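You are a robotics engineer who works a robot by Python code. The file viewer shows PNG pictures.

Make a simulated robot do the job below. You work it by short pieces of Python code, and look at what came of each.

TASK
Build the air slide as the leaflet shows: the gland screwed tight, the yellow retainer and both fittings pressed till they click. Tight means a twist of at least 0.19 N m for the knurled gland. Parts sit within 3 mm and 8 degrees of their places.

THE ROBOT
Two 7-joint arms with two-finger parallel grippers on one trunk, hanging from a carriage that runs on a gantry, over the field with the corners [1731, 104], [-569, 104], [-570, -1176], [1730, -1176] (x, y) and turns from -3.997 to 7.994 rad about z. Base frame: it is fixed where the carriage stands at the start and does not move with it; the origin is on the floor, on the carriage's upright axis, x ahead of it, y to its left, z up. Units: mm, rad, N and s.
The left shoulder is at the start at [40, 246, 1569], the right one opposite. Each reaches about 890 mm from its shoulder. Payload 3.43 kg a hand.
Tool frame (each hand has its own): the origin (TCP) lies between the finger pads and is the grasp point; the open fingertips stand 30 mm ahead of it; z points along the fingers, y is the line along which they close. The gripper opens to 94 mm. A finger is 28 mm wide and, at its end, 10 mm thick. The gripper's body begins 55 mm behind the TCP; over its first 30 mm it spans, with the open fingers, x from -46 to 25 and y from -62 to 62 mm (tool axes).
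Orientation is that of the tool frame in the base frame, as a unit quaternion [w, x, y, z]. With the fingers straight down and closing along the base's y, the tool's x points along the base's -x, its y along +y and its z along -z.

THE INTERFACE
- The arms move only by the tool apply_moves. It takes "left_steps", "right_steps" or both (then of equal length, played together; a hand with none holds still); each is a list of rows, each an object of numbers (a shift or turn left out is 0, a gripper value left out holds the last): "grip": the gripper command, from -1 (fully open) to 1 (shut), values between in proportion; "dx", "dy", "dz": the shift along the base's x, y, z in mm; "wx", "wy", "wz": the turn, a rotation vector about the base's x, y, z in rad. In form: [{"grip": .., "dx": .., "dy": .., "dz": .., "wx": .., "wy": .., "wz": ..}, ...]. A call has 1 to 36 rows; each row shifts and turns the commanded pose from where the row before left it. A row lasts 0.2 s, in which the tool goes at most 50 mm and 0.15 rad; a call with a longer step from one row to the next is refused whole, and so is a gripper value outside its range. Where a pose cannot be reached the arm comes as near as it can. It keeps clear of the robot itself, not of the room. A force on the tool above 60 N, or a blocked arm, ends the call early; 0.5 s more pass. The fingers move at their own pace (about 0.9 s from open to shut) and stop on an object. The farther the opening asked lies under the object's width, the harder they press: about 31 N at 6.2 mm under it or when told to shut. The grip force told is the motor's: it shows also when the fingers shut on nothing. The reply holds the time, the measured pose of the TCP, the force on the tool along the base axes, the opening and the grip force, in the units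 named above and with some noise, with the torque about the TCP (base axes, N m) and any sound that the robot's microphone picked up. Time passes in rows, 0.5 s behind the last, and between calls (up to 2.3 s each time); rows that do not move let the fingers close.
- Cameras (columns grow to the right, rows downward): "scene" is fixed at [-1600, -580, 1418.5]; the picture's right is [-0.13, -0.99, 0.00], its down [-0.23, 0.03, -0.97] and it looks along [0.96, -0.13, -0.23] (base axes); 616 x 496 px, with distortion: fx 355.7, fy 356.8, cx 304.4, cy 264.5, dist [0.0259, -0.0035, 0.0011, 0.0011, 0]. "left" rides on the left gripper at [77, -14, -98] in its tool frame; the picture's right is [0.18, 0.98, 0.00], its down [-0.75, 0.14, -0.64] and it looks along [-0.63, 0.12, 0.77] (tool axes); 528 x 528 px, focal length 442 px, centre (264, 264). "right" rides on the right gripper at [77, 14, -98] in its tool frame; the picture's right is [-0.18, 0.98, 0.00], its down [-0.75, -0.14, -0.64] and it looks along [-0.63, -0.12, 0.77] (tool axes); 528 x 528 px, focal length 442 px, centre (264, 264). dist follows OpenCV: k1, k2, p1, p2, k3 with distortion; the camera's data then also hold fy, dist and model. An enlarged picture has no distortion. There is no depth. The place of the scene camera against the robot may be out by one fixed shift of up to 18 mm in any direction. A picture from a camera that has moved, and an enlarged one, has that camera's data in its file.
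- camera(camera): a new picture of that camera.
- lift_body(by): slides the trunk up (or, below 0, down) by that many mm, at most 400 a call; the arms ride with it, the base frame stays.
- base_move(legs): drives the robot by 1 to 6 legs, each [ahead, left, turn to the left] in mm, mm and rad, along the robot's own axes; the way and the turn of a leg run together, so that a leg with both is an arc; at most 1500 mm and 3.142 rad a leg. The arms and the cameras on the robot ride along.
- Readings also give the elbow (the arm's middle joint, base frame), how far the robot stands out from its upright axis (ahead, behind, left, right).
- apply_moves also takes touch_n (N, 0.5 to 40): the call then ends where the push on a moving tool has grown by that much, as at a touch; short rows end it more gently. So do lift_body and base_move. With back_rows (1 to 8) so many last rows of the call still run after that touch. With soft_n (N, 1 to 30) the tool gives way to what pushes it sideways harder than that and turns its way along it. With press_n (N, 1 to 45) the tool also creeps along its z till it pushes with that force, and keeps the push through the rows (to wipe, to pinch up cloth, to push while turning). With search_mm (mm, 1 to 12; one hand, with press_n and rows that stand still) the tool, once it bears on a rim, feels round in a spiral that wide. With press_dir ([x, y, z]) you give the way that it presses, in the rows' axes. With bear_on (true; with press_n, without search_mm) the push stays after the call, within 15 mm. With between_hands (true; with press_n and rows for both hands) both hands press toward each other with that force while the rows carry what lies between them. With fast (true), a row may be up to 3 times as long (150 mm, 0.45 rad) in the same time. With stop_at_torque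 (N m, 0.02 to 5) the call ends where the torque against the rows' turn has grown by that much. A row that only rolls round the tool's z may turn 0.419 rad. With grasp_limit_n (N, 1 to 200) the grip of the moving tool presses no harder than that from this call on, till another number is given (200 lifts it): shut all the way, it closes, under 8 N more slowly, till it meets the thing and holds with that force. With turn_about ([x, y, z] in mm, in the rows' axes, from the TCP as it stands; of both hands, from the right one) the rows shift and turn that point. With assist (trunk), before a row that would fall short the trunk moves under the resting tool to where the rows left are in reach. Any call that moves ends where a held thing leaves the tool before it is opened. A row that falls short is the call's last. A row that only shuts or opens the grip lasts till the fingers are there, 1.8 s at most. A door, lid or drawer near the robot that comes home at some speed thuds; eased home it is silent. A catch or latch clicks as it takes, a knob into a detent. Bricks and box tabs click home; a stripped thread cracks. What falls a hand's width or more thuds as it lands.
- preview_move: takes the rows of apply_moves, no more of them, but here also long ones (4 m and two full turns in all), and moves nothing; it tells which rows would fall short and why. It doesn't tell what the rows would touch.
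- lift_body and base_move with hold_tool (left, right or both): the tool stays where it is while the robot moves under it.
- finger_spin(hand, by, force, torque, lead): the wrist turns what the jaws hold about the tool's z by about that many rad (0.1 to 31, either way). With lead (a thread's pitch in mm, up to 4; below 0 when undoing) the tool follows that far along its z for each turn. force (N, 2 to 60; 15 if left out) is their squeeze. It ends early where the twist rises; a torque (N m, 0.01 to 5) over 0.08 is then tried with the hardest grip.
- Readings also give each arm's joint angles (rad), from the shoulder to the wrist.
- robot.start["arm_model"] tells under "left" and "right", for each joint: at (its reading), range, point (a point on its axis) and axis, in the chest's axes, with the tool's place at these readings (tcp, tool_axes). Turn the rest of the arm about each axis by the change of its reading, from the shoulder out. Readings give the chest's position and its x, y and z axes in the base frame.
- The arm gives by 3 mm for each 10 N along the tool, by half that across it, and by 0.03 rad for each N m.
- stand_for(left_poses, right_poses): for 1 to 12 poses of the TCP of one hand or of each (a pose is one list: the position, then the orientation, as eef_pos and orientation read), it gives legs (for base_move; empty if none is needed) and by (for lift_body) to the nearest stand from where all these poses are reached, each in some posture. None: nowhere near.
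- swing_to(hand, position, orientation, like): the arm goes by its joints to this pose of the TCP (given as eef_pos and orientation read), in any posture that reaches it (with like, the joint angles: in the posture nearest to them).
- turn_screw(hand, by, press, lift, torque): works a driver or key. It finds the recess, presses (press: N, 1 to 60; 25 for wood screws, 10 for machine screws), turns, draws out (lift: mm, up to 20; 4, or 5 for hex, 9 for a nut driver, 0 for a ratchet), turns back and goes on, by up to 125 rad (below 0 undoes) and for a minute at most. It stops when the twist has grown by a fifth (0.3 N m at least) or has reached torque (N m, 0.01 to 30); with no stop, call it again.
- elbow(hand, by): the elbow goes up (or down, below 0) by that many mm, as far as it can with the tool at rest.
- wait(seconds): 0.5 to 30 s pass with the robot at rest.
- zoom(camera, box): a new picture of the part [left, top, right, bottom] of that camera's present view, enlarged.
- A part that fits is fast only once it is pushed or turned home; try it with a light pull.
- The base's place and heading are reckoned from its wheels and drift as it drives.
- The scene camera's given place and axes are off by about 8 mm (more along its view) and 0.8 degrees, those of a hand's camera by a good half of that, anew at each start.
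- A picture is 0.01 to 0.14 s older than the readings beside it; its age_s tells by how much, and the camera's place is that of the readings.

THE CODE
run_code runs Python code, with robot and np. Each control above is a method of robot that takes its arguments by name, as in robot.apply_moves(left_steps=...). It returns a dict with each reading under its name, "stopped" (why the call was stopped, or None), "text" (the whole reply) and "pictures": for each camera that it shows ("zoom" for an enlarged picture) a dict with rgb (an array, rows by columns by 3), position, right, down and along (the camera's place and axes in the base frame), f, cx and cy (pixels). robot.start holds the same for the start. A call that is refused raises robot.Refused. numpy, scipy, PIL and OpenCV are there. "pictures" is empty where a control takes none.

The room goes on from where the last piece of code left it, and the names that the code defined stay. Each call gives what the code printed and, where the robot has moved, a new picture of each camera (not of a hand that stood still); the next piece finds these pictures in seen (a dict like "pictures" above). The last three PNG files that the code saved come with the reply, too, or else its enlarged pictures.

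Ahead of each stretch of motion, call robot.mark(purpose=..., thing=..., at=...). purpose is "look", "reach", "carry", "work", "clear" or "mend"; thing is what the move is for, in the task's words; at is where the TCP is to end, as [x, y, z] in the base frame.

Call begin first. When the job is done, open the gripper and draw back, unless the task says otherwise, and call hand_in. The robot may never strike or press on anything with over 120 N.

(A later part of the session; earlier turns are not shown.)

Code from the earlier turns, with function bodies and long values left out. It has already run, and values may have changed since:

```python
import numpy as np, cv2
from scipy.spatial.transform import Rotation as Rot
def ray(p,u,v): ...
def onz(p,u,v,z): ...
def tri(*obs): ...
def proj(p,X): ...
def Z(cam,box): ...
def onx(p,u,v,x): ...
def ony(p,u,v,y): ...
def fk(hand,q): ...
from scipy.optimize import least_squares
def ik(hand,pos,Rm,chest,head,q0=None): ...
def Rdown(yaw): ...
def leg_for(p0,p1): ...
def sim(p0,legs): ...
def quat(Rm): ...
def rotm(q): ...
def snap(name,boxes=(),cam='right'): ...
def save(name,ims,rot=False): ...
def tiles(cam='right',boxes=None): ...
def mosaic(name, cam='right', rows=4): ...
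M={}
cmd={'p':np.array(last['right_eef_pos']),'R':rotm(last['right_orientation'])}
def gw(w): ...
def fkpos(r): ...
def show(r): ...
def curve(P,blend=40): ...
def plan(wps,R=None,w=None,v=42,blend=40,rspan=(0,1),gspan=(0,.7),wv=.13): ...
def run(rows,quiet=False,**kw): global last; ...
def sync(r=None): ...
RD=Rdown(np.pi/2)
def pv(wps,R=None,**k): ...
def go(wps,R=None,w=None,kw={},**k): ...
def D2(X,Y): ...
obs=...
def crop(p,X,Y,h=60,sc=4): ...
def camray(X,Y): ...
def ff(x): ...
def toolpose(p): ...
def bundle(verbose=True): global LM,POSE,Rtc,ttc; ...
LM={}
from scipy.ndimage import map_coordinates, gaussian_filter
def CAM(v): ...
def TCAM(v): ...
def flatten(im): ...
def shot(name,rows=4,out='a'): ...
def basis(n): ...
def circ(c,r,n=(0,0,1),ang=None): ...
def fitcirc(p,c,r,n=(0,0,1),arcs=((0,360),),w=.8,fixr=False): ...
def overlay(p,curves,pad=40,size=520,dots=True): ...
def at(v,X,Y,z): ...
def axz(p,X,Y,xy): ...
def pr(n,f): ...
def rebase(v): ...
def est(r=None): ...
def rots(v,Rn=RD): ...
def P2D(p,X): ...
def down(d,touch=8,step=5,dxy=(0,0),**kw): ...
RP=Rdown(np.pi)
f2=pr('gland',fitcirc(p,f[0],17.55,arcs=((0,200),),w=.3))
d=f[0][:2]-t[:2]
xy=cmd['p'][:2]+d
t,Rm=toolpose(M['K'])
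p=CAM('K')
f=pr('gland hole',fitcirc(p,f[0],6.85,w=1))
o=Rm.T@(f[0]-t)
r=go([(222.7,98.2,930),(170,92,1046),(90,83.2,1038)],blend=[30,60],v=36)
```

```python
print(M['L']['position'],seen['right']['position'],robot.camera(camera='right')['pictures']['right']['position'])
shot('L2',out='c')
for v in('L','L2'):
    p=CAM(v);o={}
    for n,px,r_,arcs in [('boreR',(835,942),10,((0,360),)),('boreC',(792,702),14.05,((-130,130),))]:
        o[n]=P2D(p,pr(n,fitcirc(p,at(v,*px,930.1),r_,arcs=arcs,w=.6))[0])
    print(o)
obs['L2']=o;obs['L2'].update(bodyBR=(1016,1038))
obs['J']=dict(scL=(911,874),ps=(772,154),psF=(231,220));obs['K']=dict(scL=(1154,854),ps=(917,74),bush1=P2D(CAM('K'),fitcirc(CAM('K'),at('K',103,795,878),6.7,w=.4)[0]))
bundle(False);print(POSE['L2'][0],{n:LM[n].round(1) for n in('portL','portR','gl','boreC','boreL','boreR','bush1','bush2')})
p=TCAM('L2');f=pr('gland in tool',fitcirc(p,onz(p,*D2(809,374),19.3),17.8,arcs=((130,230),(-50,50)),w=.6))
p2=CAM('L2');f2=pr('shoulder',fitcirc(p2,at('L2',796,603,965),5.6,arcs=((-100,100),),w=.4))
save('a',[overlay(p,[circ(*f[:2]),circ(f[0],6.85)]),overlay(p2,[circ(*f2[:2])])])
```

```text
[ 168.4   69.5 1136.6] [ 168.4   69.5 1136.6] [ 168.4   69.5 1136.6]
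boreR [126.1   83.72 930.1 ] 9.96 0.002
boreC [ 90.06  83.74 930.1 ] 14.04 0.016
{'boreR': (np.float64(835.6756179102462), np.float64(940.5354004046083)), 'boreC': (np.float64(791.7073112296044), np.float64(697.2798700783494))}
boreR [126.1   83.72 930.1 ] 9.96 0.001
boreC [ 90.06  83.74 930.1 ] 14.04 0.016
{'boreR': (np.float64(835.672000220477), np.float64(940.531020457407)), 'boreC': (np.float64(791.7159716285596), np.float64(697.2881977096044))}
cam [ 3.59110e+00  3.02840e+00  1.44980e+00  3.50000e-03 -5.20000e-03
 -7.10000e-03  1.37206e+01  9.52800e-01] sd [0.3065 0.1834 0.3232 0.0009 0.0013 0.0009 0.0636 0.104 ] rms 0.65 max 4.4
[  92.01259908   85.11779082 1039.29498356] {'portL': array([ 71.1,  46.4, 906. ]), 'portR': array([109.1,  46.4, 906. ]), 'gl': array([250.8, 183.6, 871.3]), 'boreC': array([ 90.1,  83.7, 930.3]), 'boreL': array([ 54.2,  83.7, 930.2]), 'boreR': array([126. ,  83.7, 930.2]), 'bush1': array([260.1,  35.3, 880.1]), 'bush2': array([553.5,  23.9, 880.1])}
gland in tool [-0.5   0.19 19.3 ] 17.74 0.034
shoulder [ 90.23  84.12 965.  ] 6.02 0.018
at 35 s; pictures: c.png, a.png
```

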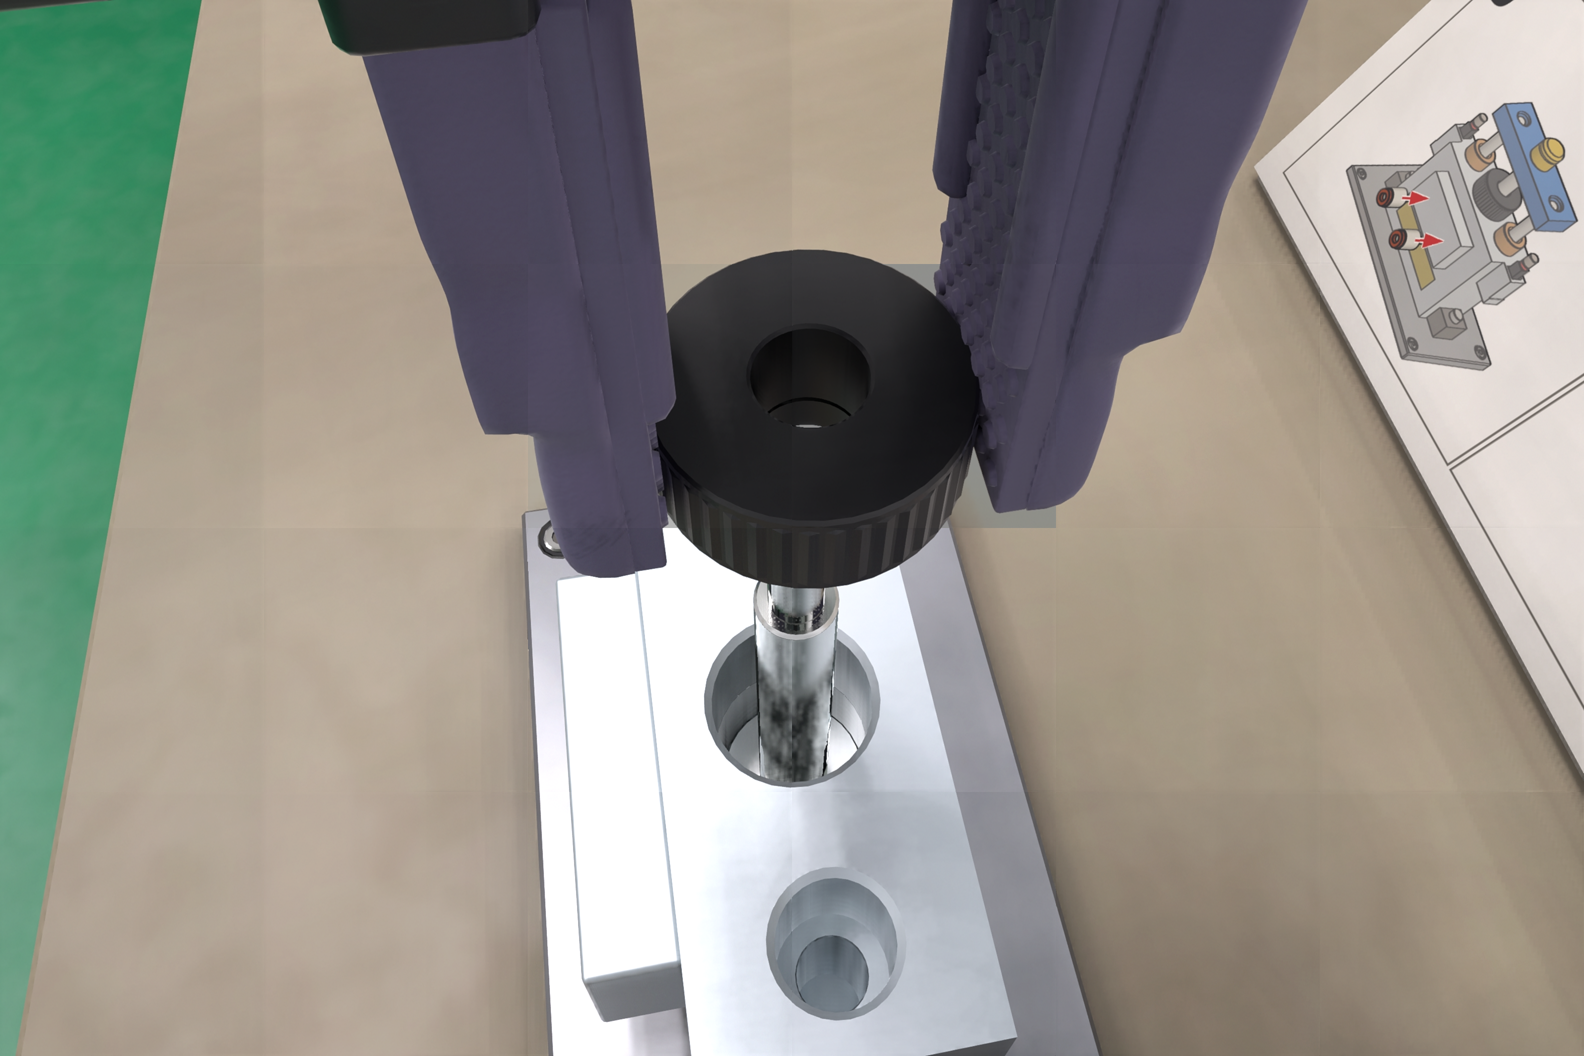

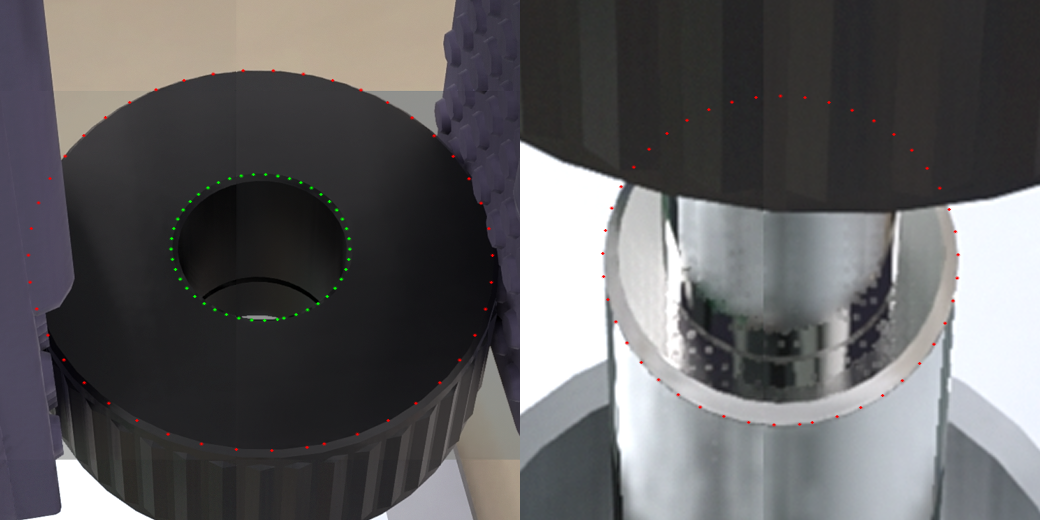

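```python
C0=np.array([90.1,83.7,930.2])
def seg(a,b,st=1.5):
    a,b=np.array(a,float),np.array(b,float);n=max(2,int(np.linalg.norm(b-a)/st));s=(np.arange(n)+.5)/n
    return np.c_[a+np.outer(s,b-a),np.tile((b-a)/np.linalg.norm(b-a),(n,1))]
def ring(c,r,n=(0,0,1),k=40):
    t=np.arange(k)*2*np.pi/k;P=circ(c,r,n,t);T=circ(c,r,n,t+1e-3)-P;return np.c_[P,T/np.linalg.norm(T,axis=1)[:,None]]
def poly(P): return np.vstack([seg(P[i],P[(i+1)%len(P)]) for i in range(len(P))])
OUT=poly([C0+[x,y,0] for x,y in[(-52,-22),(52,-22),(52,-8),(68,-8),(68,8),(52,8),(52,22),(-52,22),(-52,8),(-68,8),(-68,-8),(-52,-8)]])
BORES=np.vstack([ring(C0+[36,0,0],9.96),ring(C0-[36,0,0],9.96)])
MODEL=np.vstack([OUT,BORES,ring(C0,14.04)])
def track(v,model=None,draw=None):
    E=MODEL if model is None else model;t0,R0_=toolpose(M[v]);im=M[v]['rgb'];x=np.zeros(6)
    def pj(x,P):
        Rm=Rot.from_rotvec(x[3:]).as_matrix()@R0_;q=((P-t0-x[:3])@Rm-ttc)@Rtc;return 1583.5+2649*q[:,:2]/q[:,2:]
    for W in(24,10,5):
        uv=pj(x,E[:,:3]);tg=pj(x,E[:,:3]+.1*E[:,3:])-uv;tg/=np.linalg.norm(tg,axis=1)[:,None];nr=np.c_[-tg[:,1],tg[:,0]]
        ok=(uv[:,0]>30)&(uv[:,1]>30)&(uv[:,0]<im.shape[1]-30)&(uv[:,1]<im.shape[0]-30)
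        s=np.arange(-W-4,W+4.1,.5);I=0
        for dt in(-3,0,3):
            Q=uv[None]+s[:,None,None]*nr[None]+dt*tg[None]
            I=I+np.stack([map_coordinates(im[...,k],[Q[...,1],Q[...,0]],order=1,output=np.float32) for k in range(3)],-1)/3
        G=np.linalg.norm(gaussian_filter(I,(2,0,0),order=(1,0,0),mode='nearest'),axis=-1)[8:-8];j=G.argmax(0)
        ok&=(G.max(0)>1.5)&(j>0)&(j<len(G)-1);tgt=uv+s[8:-8][j][:,None]*nr
        def f(x):
            e=((pj(x,E[ok,:3])-tgt[ok])*nr[ok]).sum(1);sc=W/6
            return np.r_[np.sign(e)*np.sqrt(np.log1p((e/sc)**2))*sc/2.5,x[:3]/.45,x[3:]/.001]
        so=least_squares(f,x,x_scale=[1,1,1,.003,.003,.003]);x=so.x
    e=((pj(x,E[ok,:3])-tgt[ok])*nr[ok]).sum(1)
    POSE[v]=(t0+x[:3],Rot.from_rotvec(x[3:]).as_matrix()@R0_)
    print('track',v,POSE[v][0].round(2),'d',x[:3].round(2),(x[3:]*1e3).round(1),'n',int((abs(e)<1.5).sum()),'/',int(ok.sum()),'minus cmd',(POSE[v][0]-M[v]['cmd'][0]).round(2),'rot',(Rot.from_matrix(POSE[v][1]@M[v]['cmd'][1].T).as_rotvec()*1e3).round(1))
    if draw: save(draw,[overlay(CAM(v),[np.repeat(E[ok][abs(e)<1.5,:3],2,0)],size=900)])
    return POSE[v]
for v in('F','G','L2'): track(v)
r=down(28,dxy=(-0.7,-0.5),touch=5)
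shot('M');t,Rm=track('M');print('gland',t+Rm@[-0.5,0.2,35]);save('b',[Z('scene',[95,250,145,290])])
```

```text
track F [  90.13   82.17 1044.19] d [-0.07  0.04  0.22] [-0.1 -0.1 -0.1] n 304 / 308 minus cmd [ 0.63 -0.83 -1.81] rot [-1.8 -3.3  5.3]
track G [ 89.79  83.77 978.04] d [ 0.35 -0.24  0.13] [-0.6 -0.3  0. ] n 289 / 295 minus cmd [ 0.29  0.97 12.04] rot [-3.6 -2.9  5.5]
track L2 [  92.07   85.1  1039.16] d [ 0.    0.01 -0.2 ] [ 0.  -0.   0.1] n 173 / 183 minus cmd [2.07 1.9  1.16] rot [1.4 1.7 3.8]
t 36.2 stop None pos [91.1, 83.5, 1011.1] cmd [  89.3   82.7 1010. ] fk [  90.1   84.2 1010.6] rot err [0.002 0.004 0.004]
  F [-0.1, 0.0, -0.1] T [0.03, 0.0, 0.01] gap 33.7 gf 31.1 q [0.354, -0.096, -0.562, 1.145, -0.948, -1.436, -0.075] chest [112.9, -343.0, 1568.8]
   ["right joints allow a turn about the tool's z of: [2.443, -4.538]"]
  est [  90.43   83.97 1010.8 ]
track M [  90.39   83.43 1010.49] d [-0.44  0.06 -0.27] [ 0.   0.1 -0.3] n 165 / 173 minus cmd [1.09 0.73 0.49] rot [1.6 2.6 4.2]
gland [ 89.80497386  83.28124068 975.48717363]
at 36 s; pictures: scene, right, a.png, b.png
```

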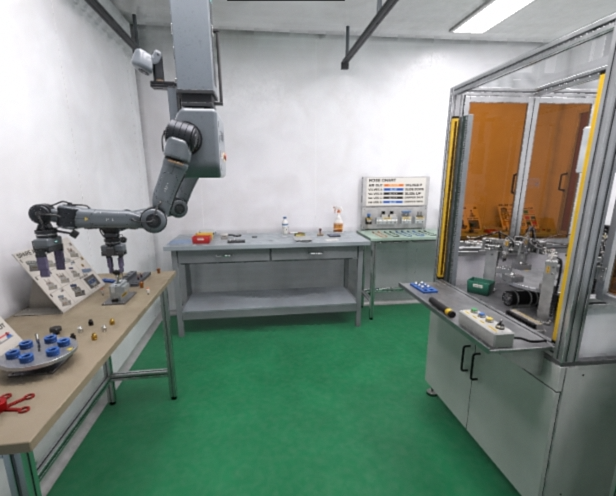

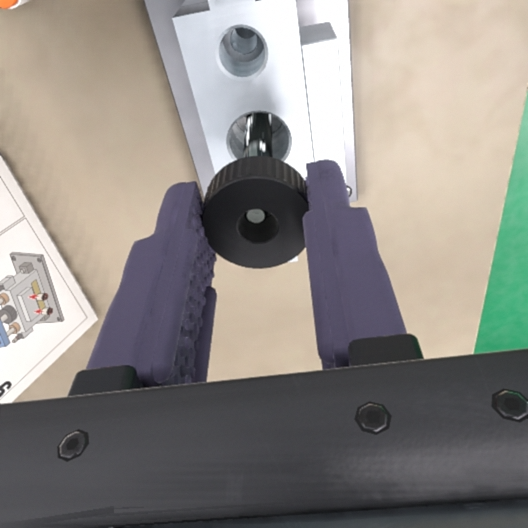

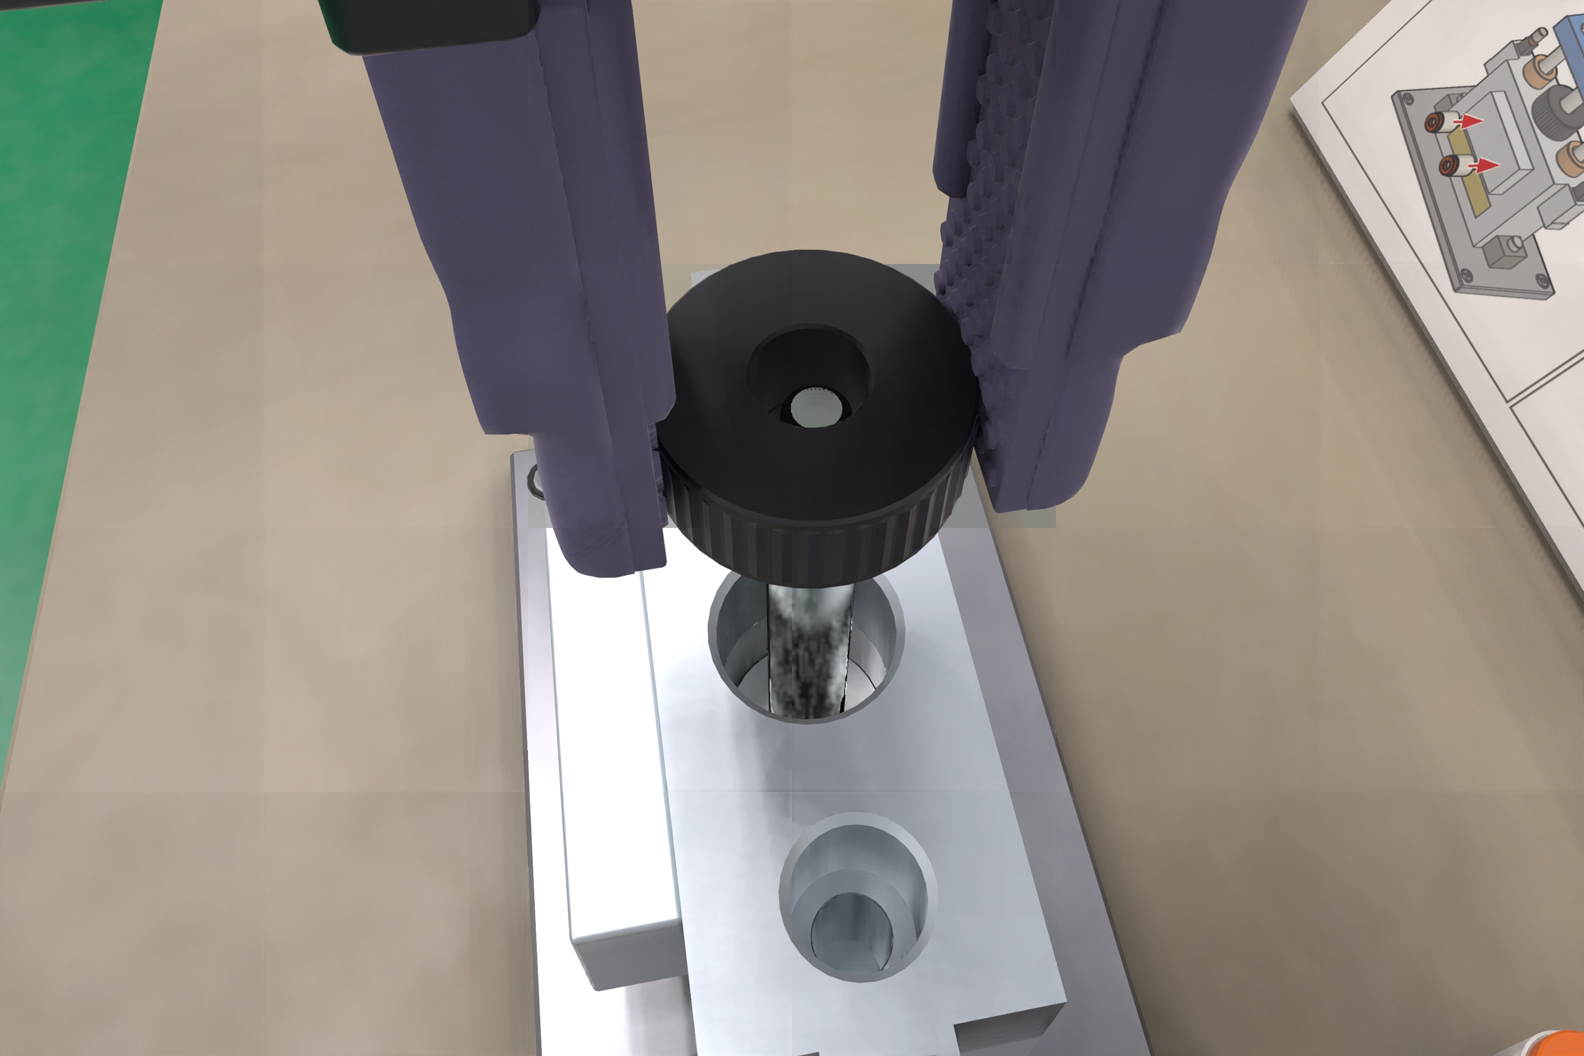

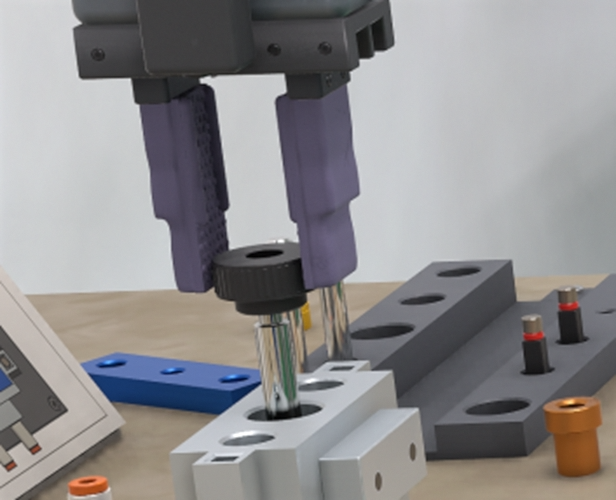

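```python
OFF=np.array([0.8,0.7,0.2])
r=down(48,dxy=(0.4,0.4),touch=5,step=4)
shot('N');t,Rm=track('N');print('gland',t+Rm@[-0.5,0.2,33]);save('b',[Z('scene',[100,262,140,294])])
if r['stopped']: cmd['p'][2]=t[2]-.2
```

```text
t 39.1 stop stopped in row 12 (right hand): the force on the tool changed by as much as was asked; the commanded pose now lies on the row's line, as far along as the tool got pos [90.4, 83.1, 968.5] cmd [ 89.7  83.1 962. ] fk [ 89.2  84.3 968.7] rot err [0.002 0.002 0.004]
  F [0.1, -1.7, -0.1] T [-0.01, 0.03, 0.0] gap 33.7 gf 30.7 q [0.412, -0.065, -0.705, 1.0, -0.805, -1.267, -0.117] chest [113.0, -343.1, 1568.8]
   ["right joints allow a turn about the tool's z of: [1.745, -4.538]", "stopped in row 12 (right hand): the force on the tool changed by as much as was asked; the commanded pose now lies on the row's line, as far along as the tool got"]
  est [ 89.58  83.92 968.61]
track N [ 90.02  84.23 968.24] d [0.18 0.38 0.02] [ 0.2 -0.8  0. ] n 196 / 214 minus cmd [0.32 1.13 6.24] rot [1.3 1.4 4. ]
gland [ 89.47301756  84.07183871 935.23941011]
at 39 s; pictures: scene, right, a.png, b.png
```

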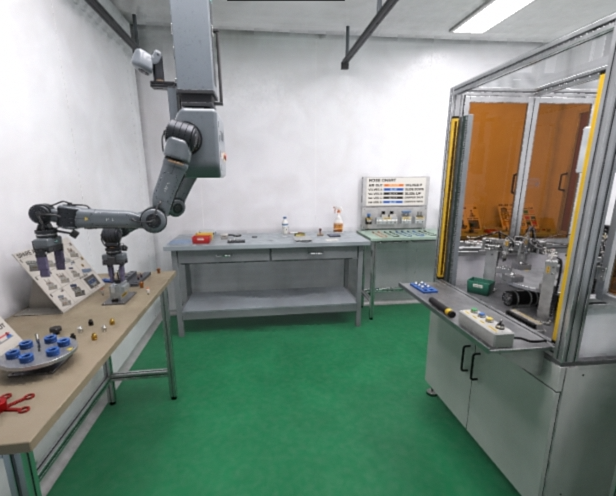

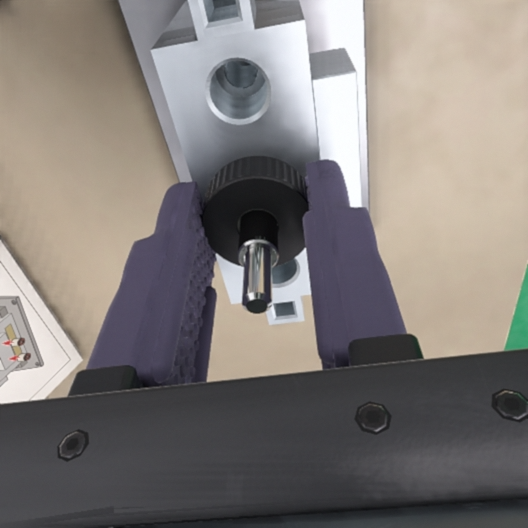

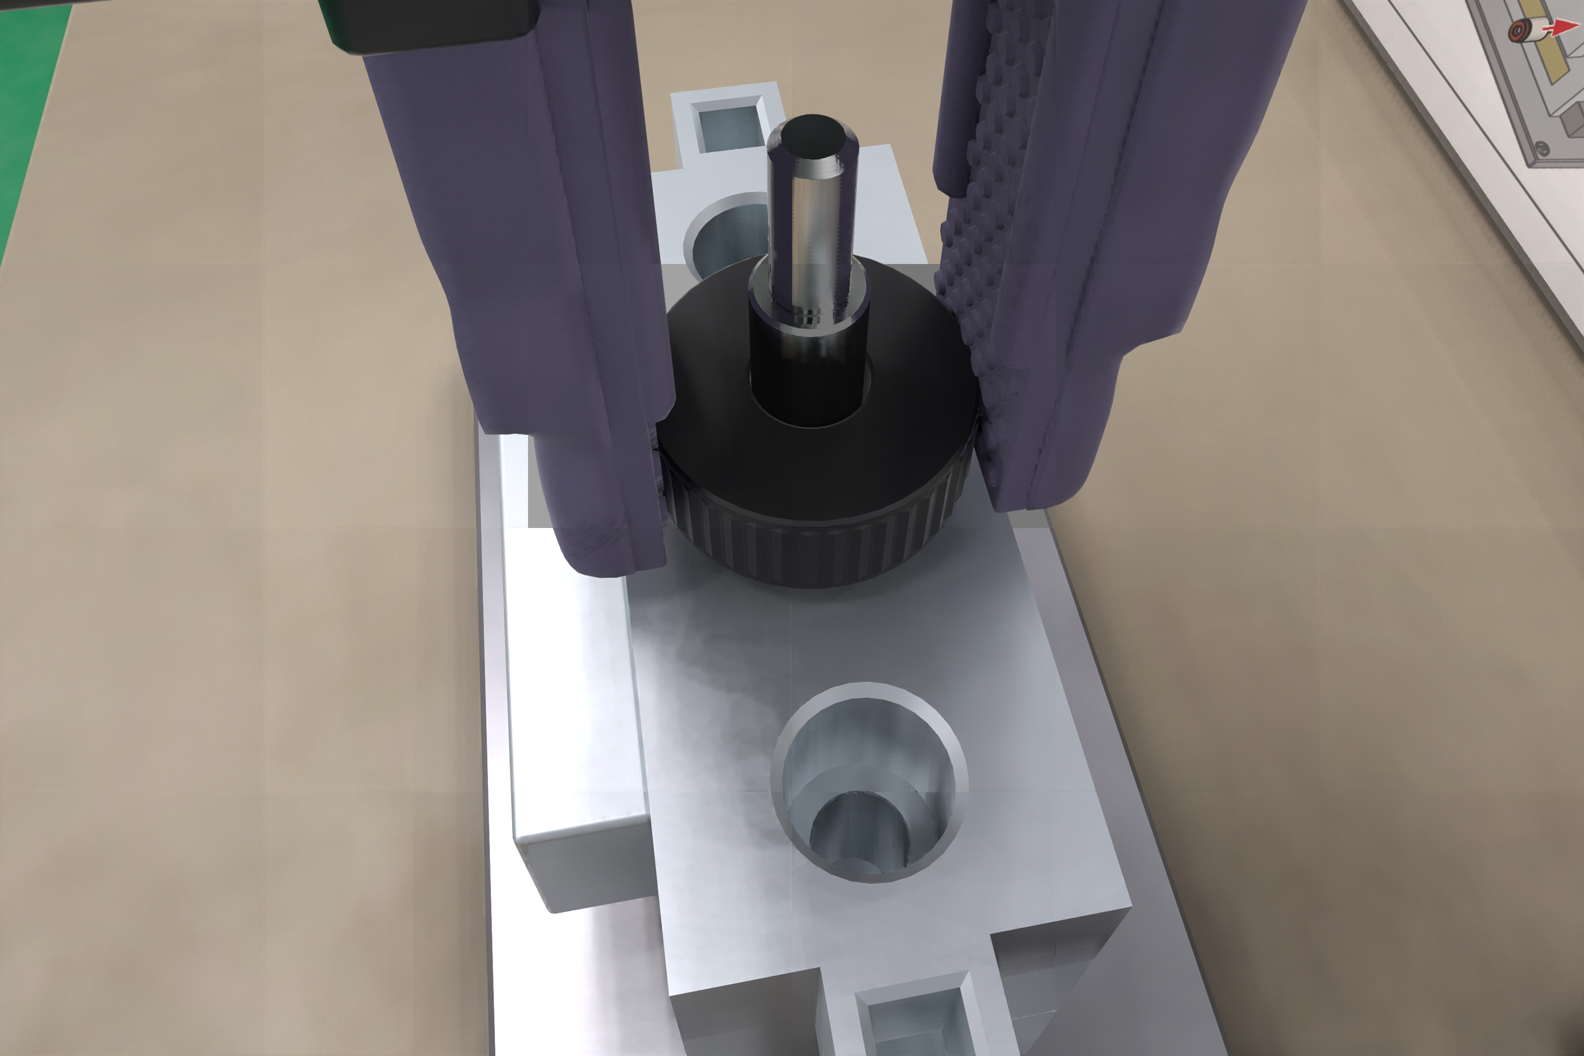

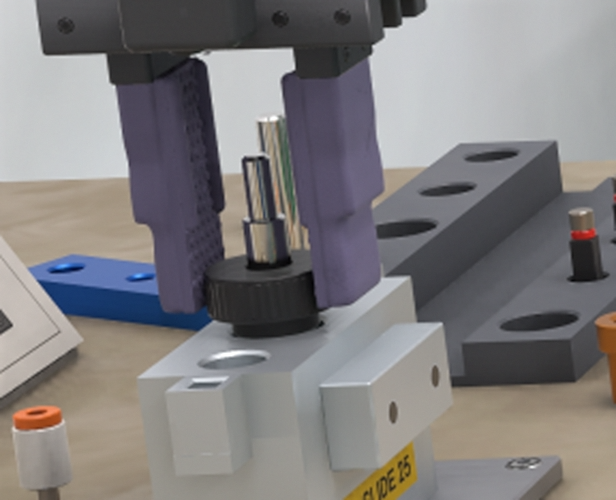

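```python
robot.mark(purpose='work',thing='knurled gland',at=[90.1,83.7,963])
rows=[dict(wz=-a) for a in(.15,.3,.35,.35,.3,.12)]
print(robot.preview_move(right_steps=rows)['text']); print(robot.preview_move(right_steps=[dict(wz=-.3)]*12)['text'])
r=run(rows,press_n=5,stop_at_torque=0.25)
shot('O');t,Rm=track('O');print('gland',t+Rm@[-0.5,0.2,33]);save('b',[Z('scene',[100,262,140,294])])
```

```text
every row is in reach
every row is in reach
t 40.8 stop None pos [89.4, 84.4, 967.8] cmd [ 89.7  83.1 968. ] fk [ 89.5  83.3 966.7] rot err [ 0.     -0.0057  0.002 ]
  F [0.8, -2.0, 3.5] T [0.05, -0.05, -0.03] gap 33.7 gf 30.8 q [0.237, -0.148, -0.599, 1.114, -0.065, -1.395, 0.672] chest [113.0, -343.2, 1568.8]
   ["right joints allow a turn about the tool's z of: [0.175, -6.109]"]
track O [ 90.12  83.75 966.99] d [ 0.3  -0.04  0.04] [-0.3 -0.3  0.6] n 219 / 229 minus cmd [ 0.42  0.65 -1.05] rot [-1.  -4.2  3. ]
gland [ 90.0564097   84.21900173 933.98857165]
at 41 s; pictures: scene, right, a.png, b.png
```

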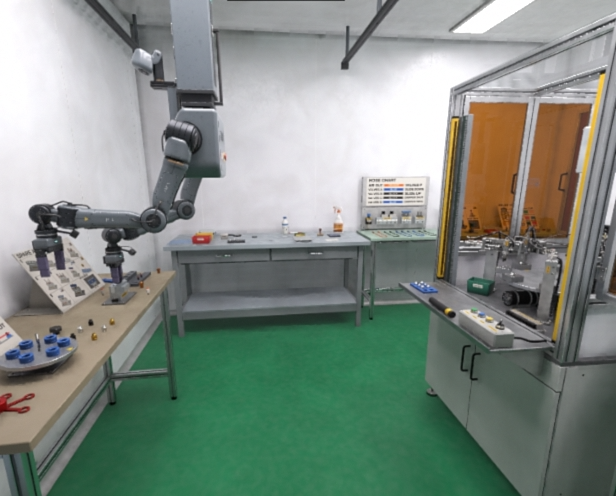

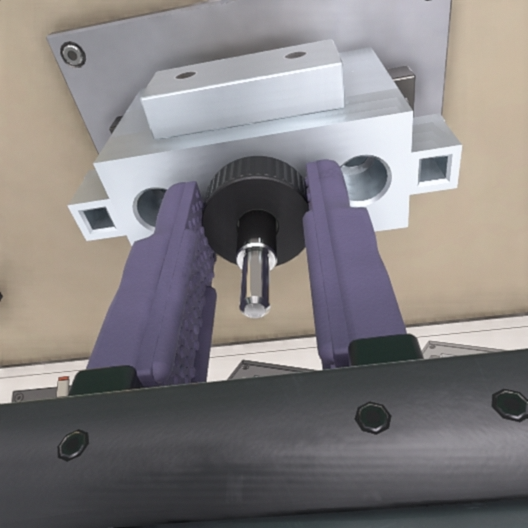

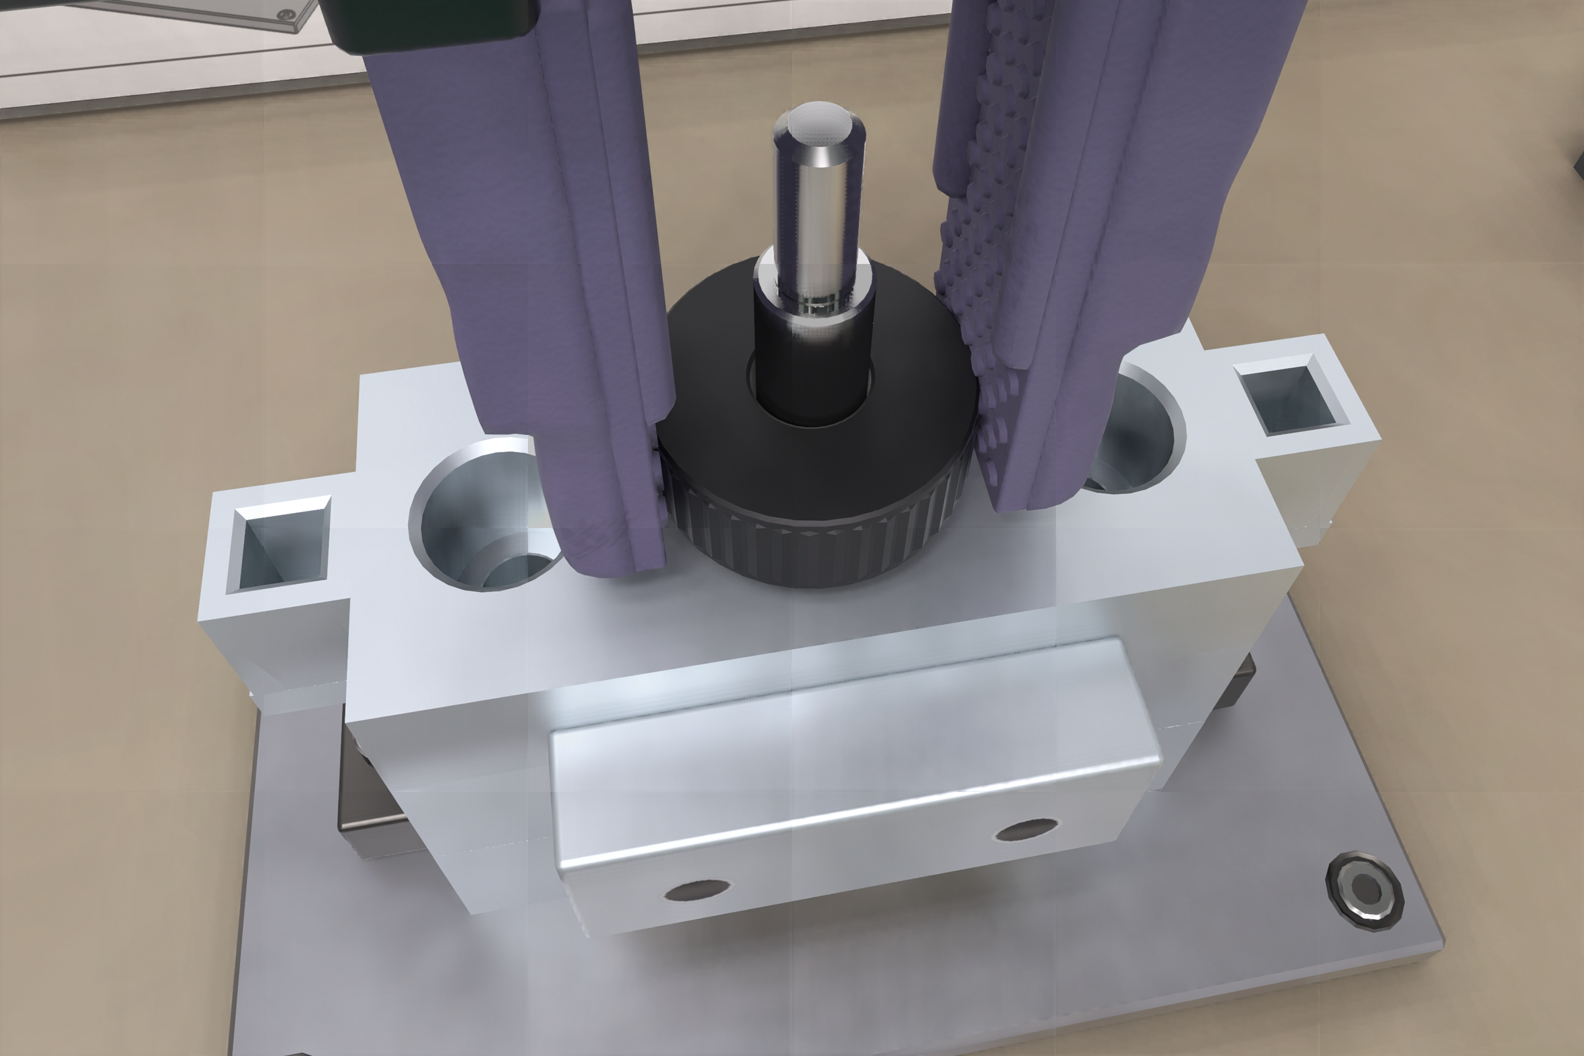

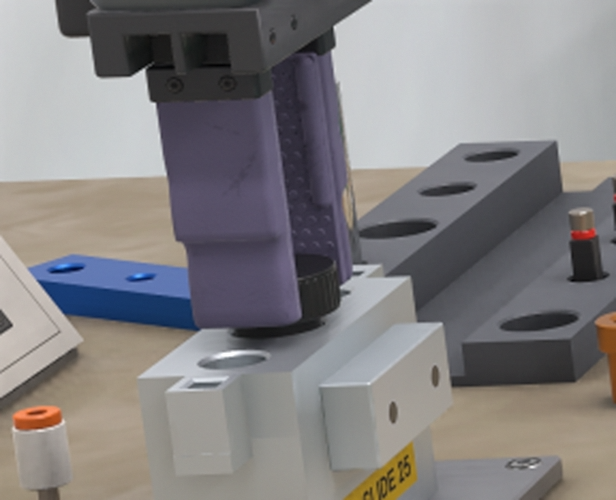

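```python
r=robot.finger_spin(hand='right',by=15,force=20,torque=0.27,lead=2);last=r;print(r['text'])
shot('P');t,Rm=track('P');print(Rot.from_matrix(Rm@RD.T).as_rotvec());save('b',[Z('scene',[100,262,140,294])])
```

```text
clock: 80.8
left_eef_pos: [-233.4, 176.9, 1099.8]
left_orientation: [-0.001, -0.706, 0.708, 0.0]
left_wrist_force: [-0.1, 0.3, 0.7]
left_mean force: [-0.02, 0.03, 0.1]
left_wrist_torque: [0.03, 0.02, 0.03]
left_finger_gap: 93.9
left_grasp_force: 0.1
left_joint angles: [0.293, 0.059, 0.213, 1.461, -0.024, -1.759, -0.195]
left_elbow: [-157.5, -172.8, 1253.4]
right_eef_pos: [90.8, 84.5, 963.2]
right_orientation: [0.006, 0.906, -0.422, 0.008]
right_wrist_force: [-0.6, 0.3, 0.2]
right_mean force: [0.17, 0.46, 0.06]
right_wrist_torque: [0.0, 0.01, 0.0]
right_finger_gap: 52.1
right_grasp_force: 0.0
right_joint angles: [0.517, -0.061, -0.82, 0.894, -0.965, -1.155, 0.979]
right_elbow: [319.3, -117.0, 1288.5]
trunk travel left (down, up): [-721.0, 60.0]
robot x, y, heading: [117.8, -346.1, 1.566]
stands out: [565.0, 94.0, 412.0, 313.0]
chest position: [113.5, -342.9, 1567.0]
chest axes: [[0.0038, 1.0, 0.0], [-1.0, 0.0038, 0.0], [0.0, 0.0, 1.0]]
fingers rolled: 14.992
strokes: 6
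track P [ 90.62  84.12 963.75] d [ 0.3  -0.16  0.52] [-0.1  0.  -0.3] n 200 / 207 minus cmd [ 0.92  1.02 -4.29] rot [-21.7  -2.5 698.1]
[-0.02171069 -0.00245423  0.69888192]
at 81 s; pictures: scene, right, a.png, b.png
```

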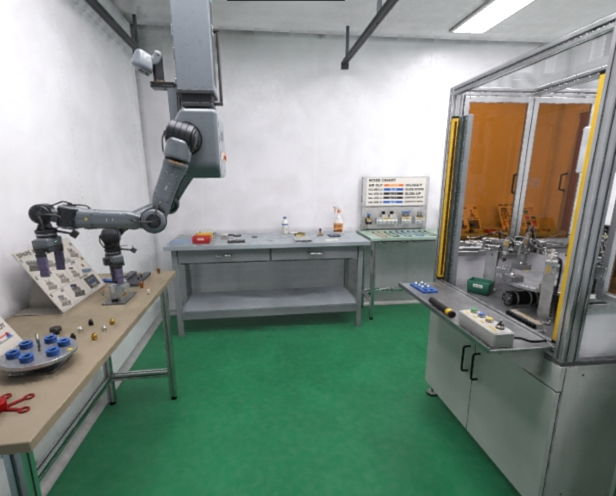

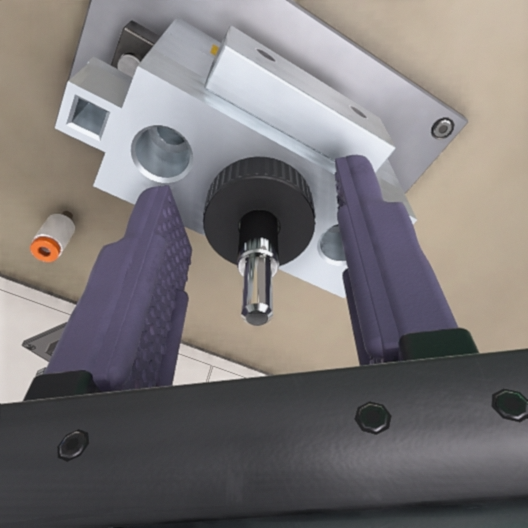

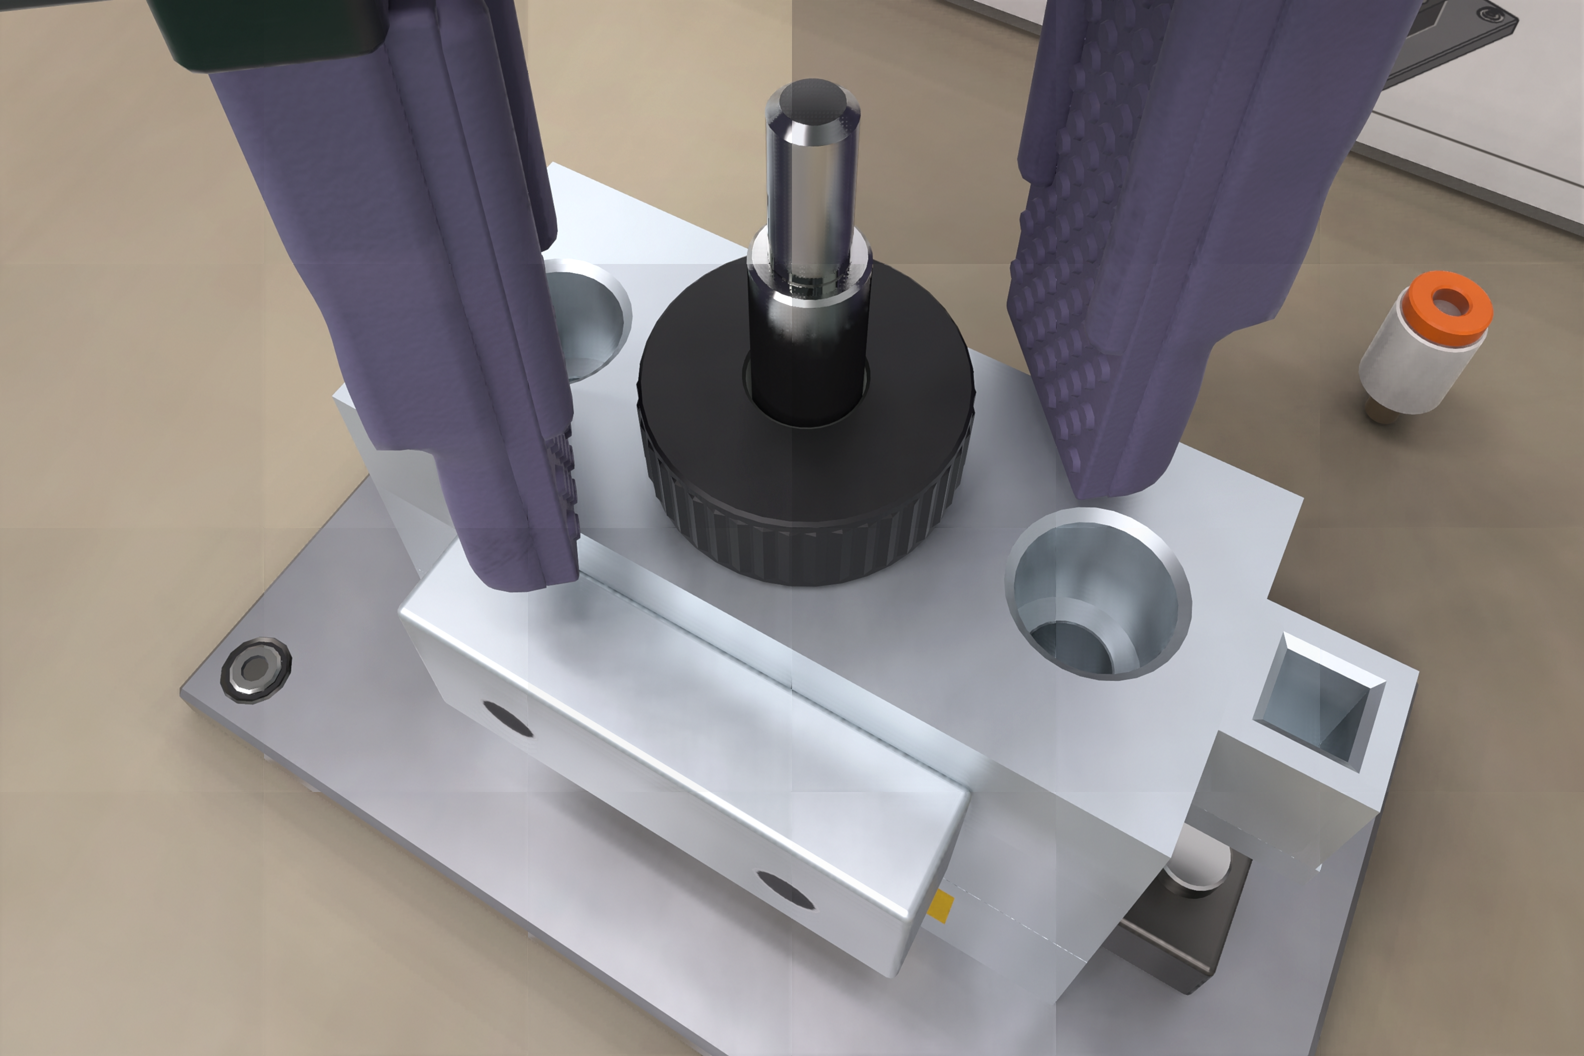

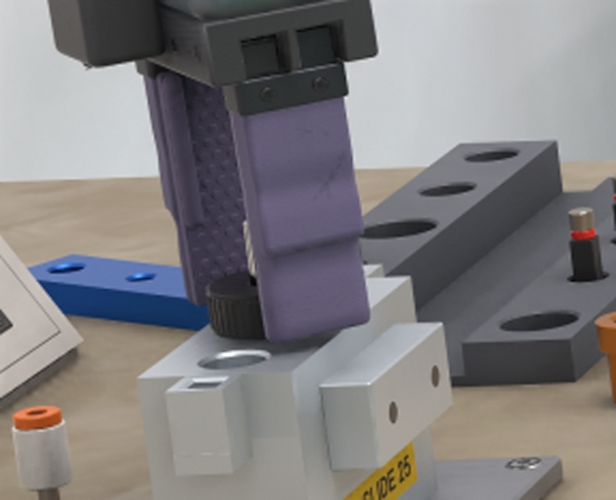

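```python
r=robot.finger_spin(hand='right',by=7,force=20,torque=0.27,lead=1.5);last=r;print('\n'.join(l for l in r['text'].split('\n') if not l.startswith('left')))
shot('Q');t,Rm=track('Q');print(Rot.from_matrix(Rm@RD.T).as_rotvec());save('b',[Z('scene',[100,262,140,294])])
for v in 'OPQ':
    p=CAM(v);ax=POSE[v][1][:,0];a=np.degrees(np.arctan2(ax[1],ax[0]))
    f=fitcirc(p,(90.1,83.7,POSE[v][0][2]-19.3),17.75,arcs=((a-50,a+50),(a+110,a+150),(a+210,a+250)),w=.6);print(v,f,axz(p,*P2D(p,f[0]),C0[:2]))
```

```text
clock: 98.3
right_eef_pos: [90.9, 85.0, 964.5]
right_orientation: [0.011, 0.884, 0.467, 0.001]
right_wrist_force: [-0.1, -0.6, 0.8]
right_mean force: [-0.06, -0.55, 0.32]
right_wrist_torque: [0.01, -0.03, 0.01]
right_finger_gap: 52.1
right_grasp_force: 0.1
right_joint angles: [0.941, -0.073, -1.714, 0.826, -1.084, -0.389, -0.122]
right_elbow: [303.5, -32.4, 1367.5]
trunk travel left (down, up): [-720.0, 61.0]
robot x, y, heading: [117.8, -346.1, 1.566]
stands out: [565.0, 94.0, 412.0, 308.0]
chest position: [113.5, -342.9, 1566.7]
chest axes: [[0.0037, 1.0, 0.0], [-1.0, 0.0037, 0.0], [0.0, 0.0, 1.0]]
fingers rolled: 2.217
strokes: 4
stopped: the twist at the wrist rose to the torque asked for
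track Q [ 89.42  83.94 963.64] d [-1.1  -1.2   0.07] [-0.  -0.  -0.4] n 179 / 198 minus cmd [-0.28  0.84 -4.4 ] rot [ -24.7   17.3 2540. ]
[-0.02469905  0.01733198  2.54075459]
O (array([ 90.09483706,  83.93271459, 947.6896323 ]), 18.020808661072408, 0.012821286398531528) [ 90.04786167  83.71104917 948.00775389]
P (array([ 89.92867325,  83.96914994, 944.45095716]), 17.720746756099395, 0.035630161971645084) [ 90.08125168  83.68976125 944.91608479]
Q (array([ 90.13200293,  83.65583793, 944.34137894]), 17.63604035864457, 0.018908060202651338) [ 90.13844043  83.66242343 944.35431326]
at 98 s; pictures: scene, right, a.png, b.png
```

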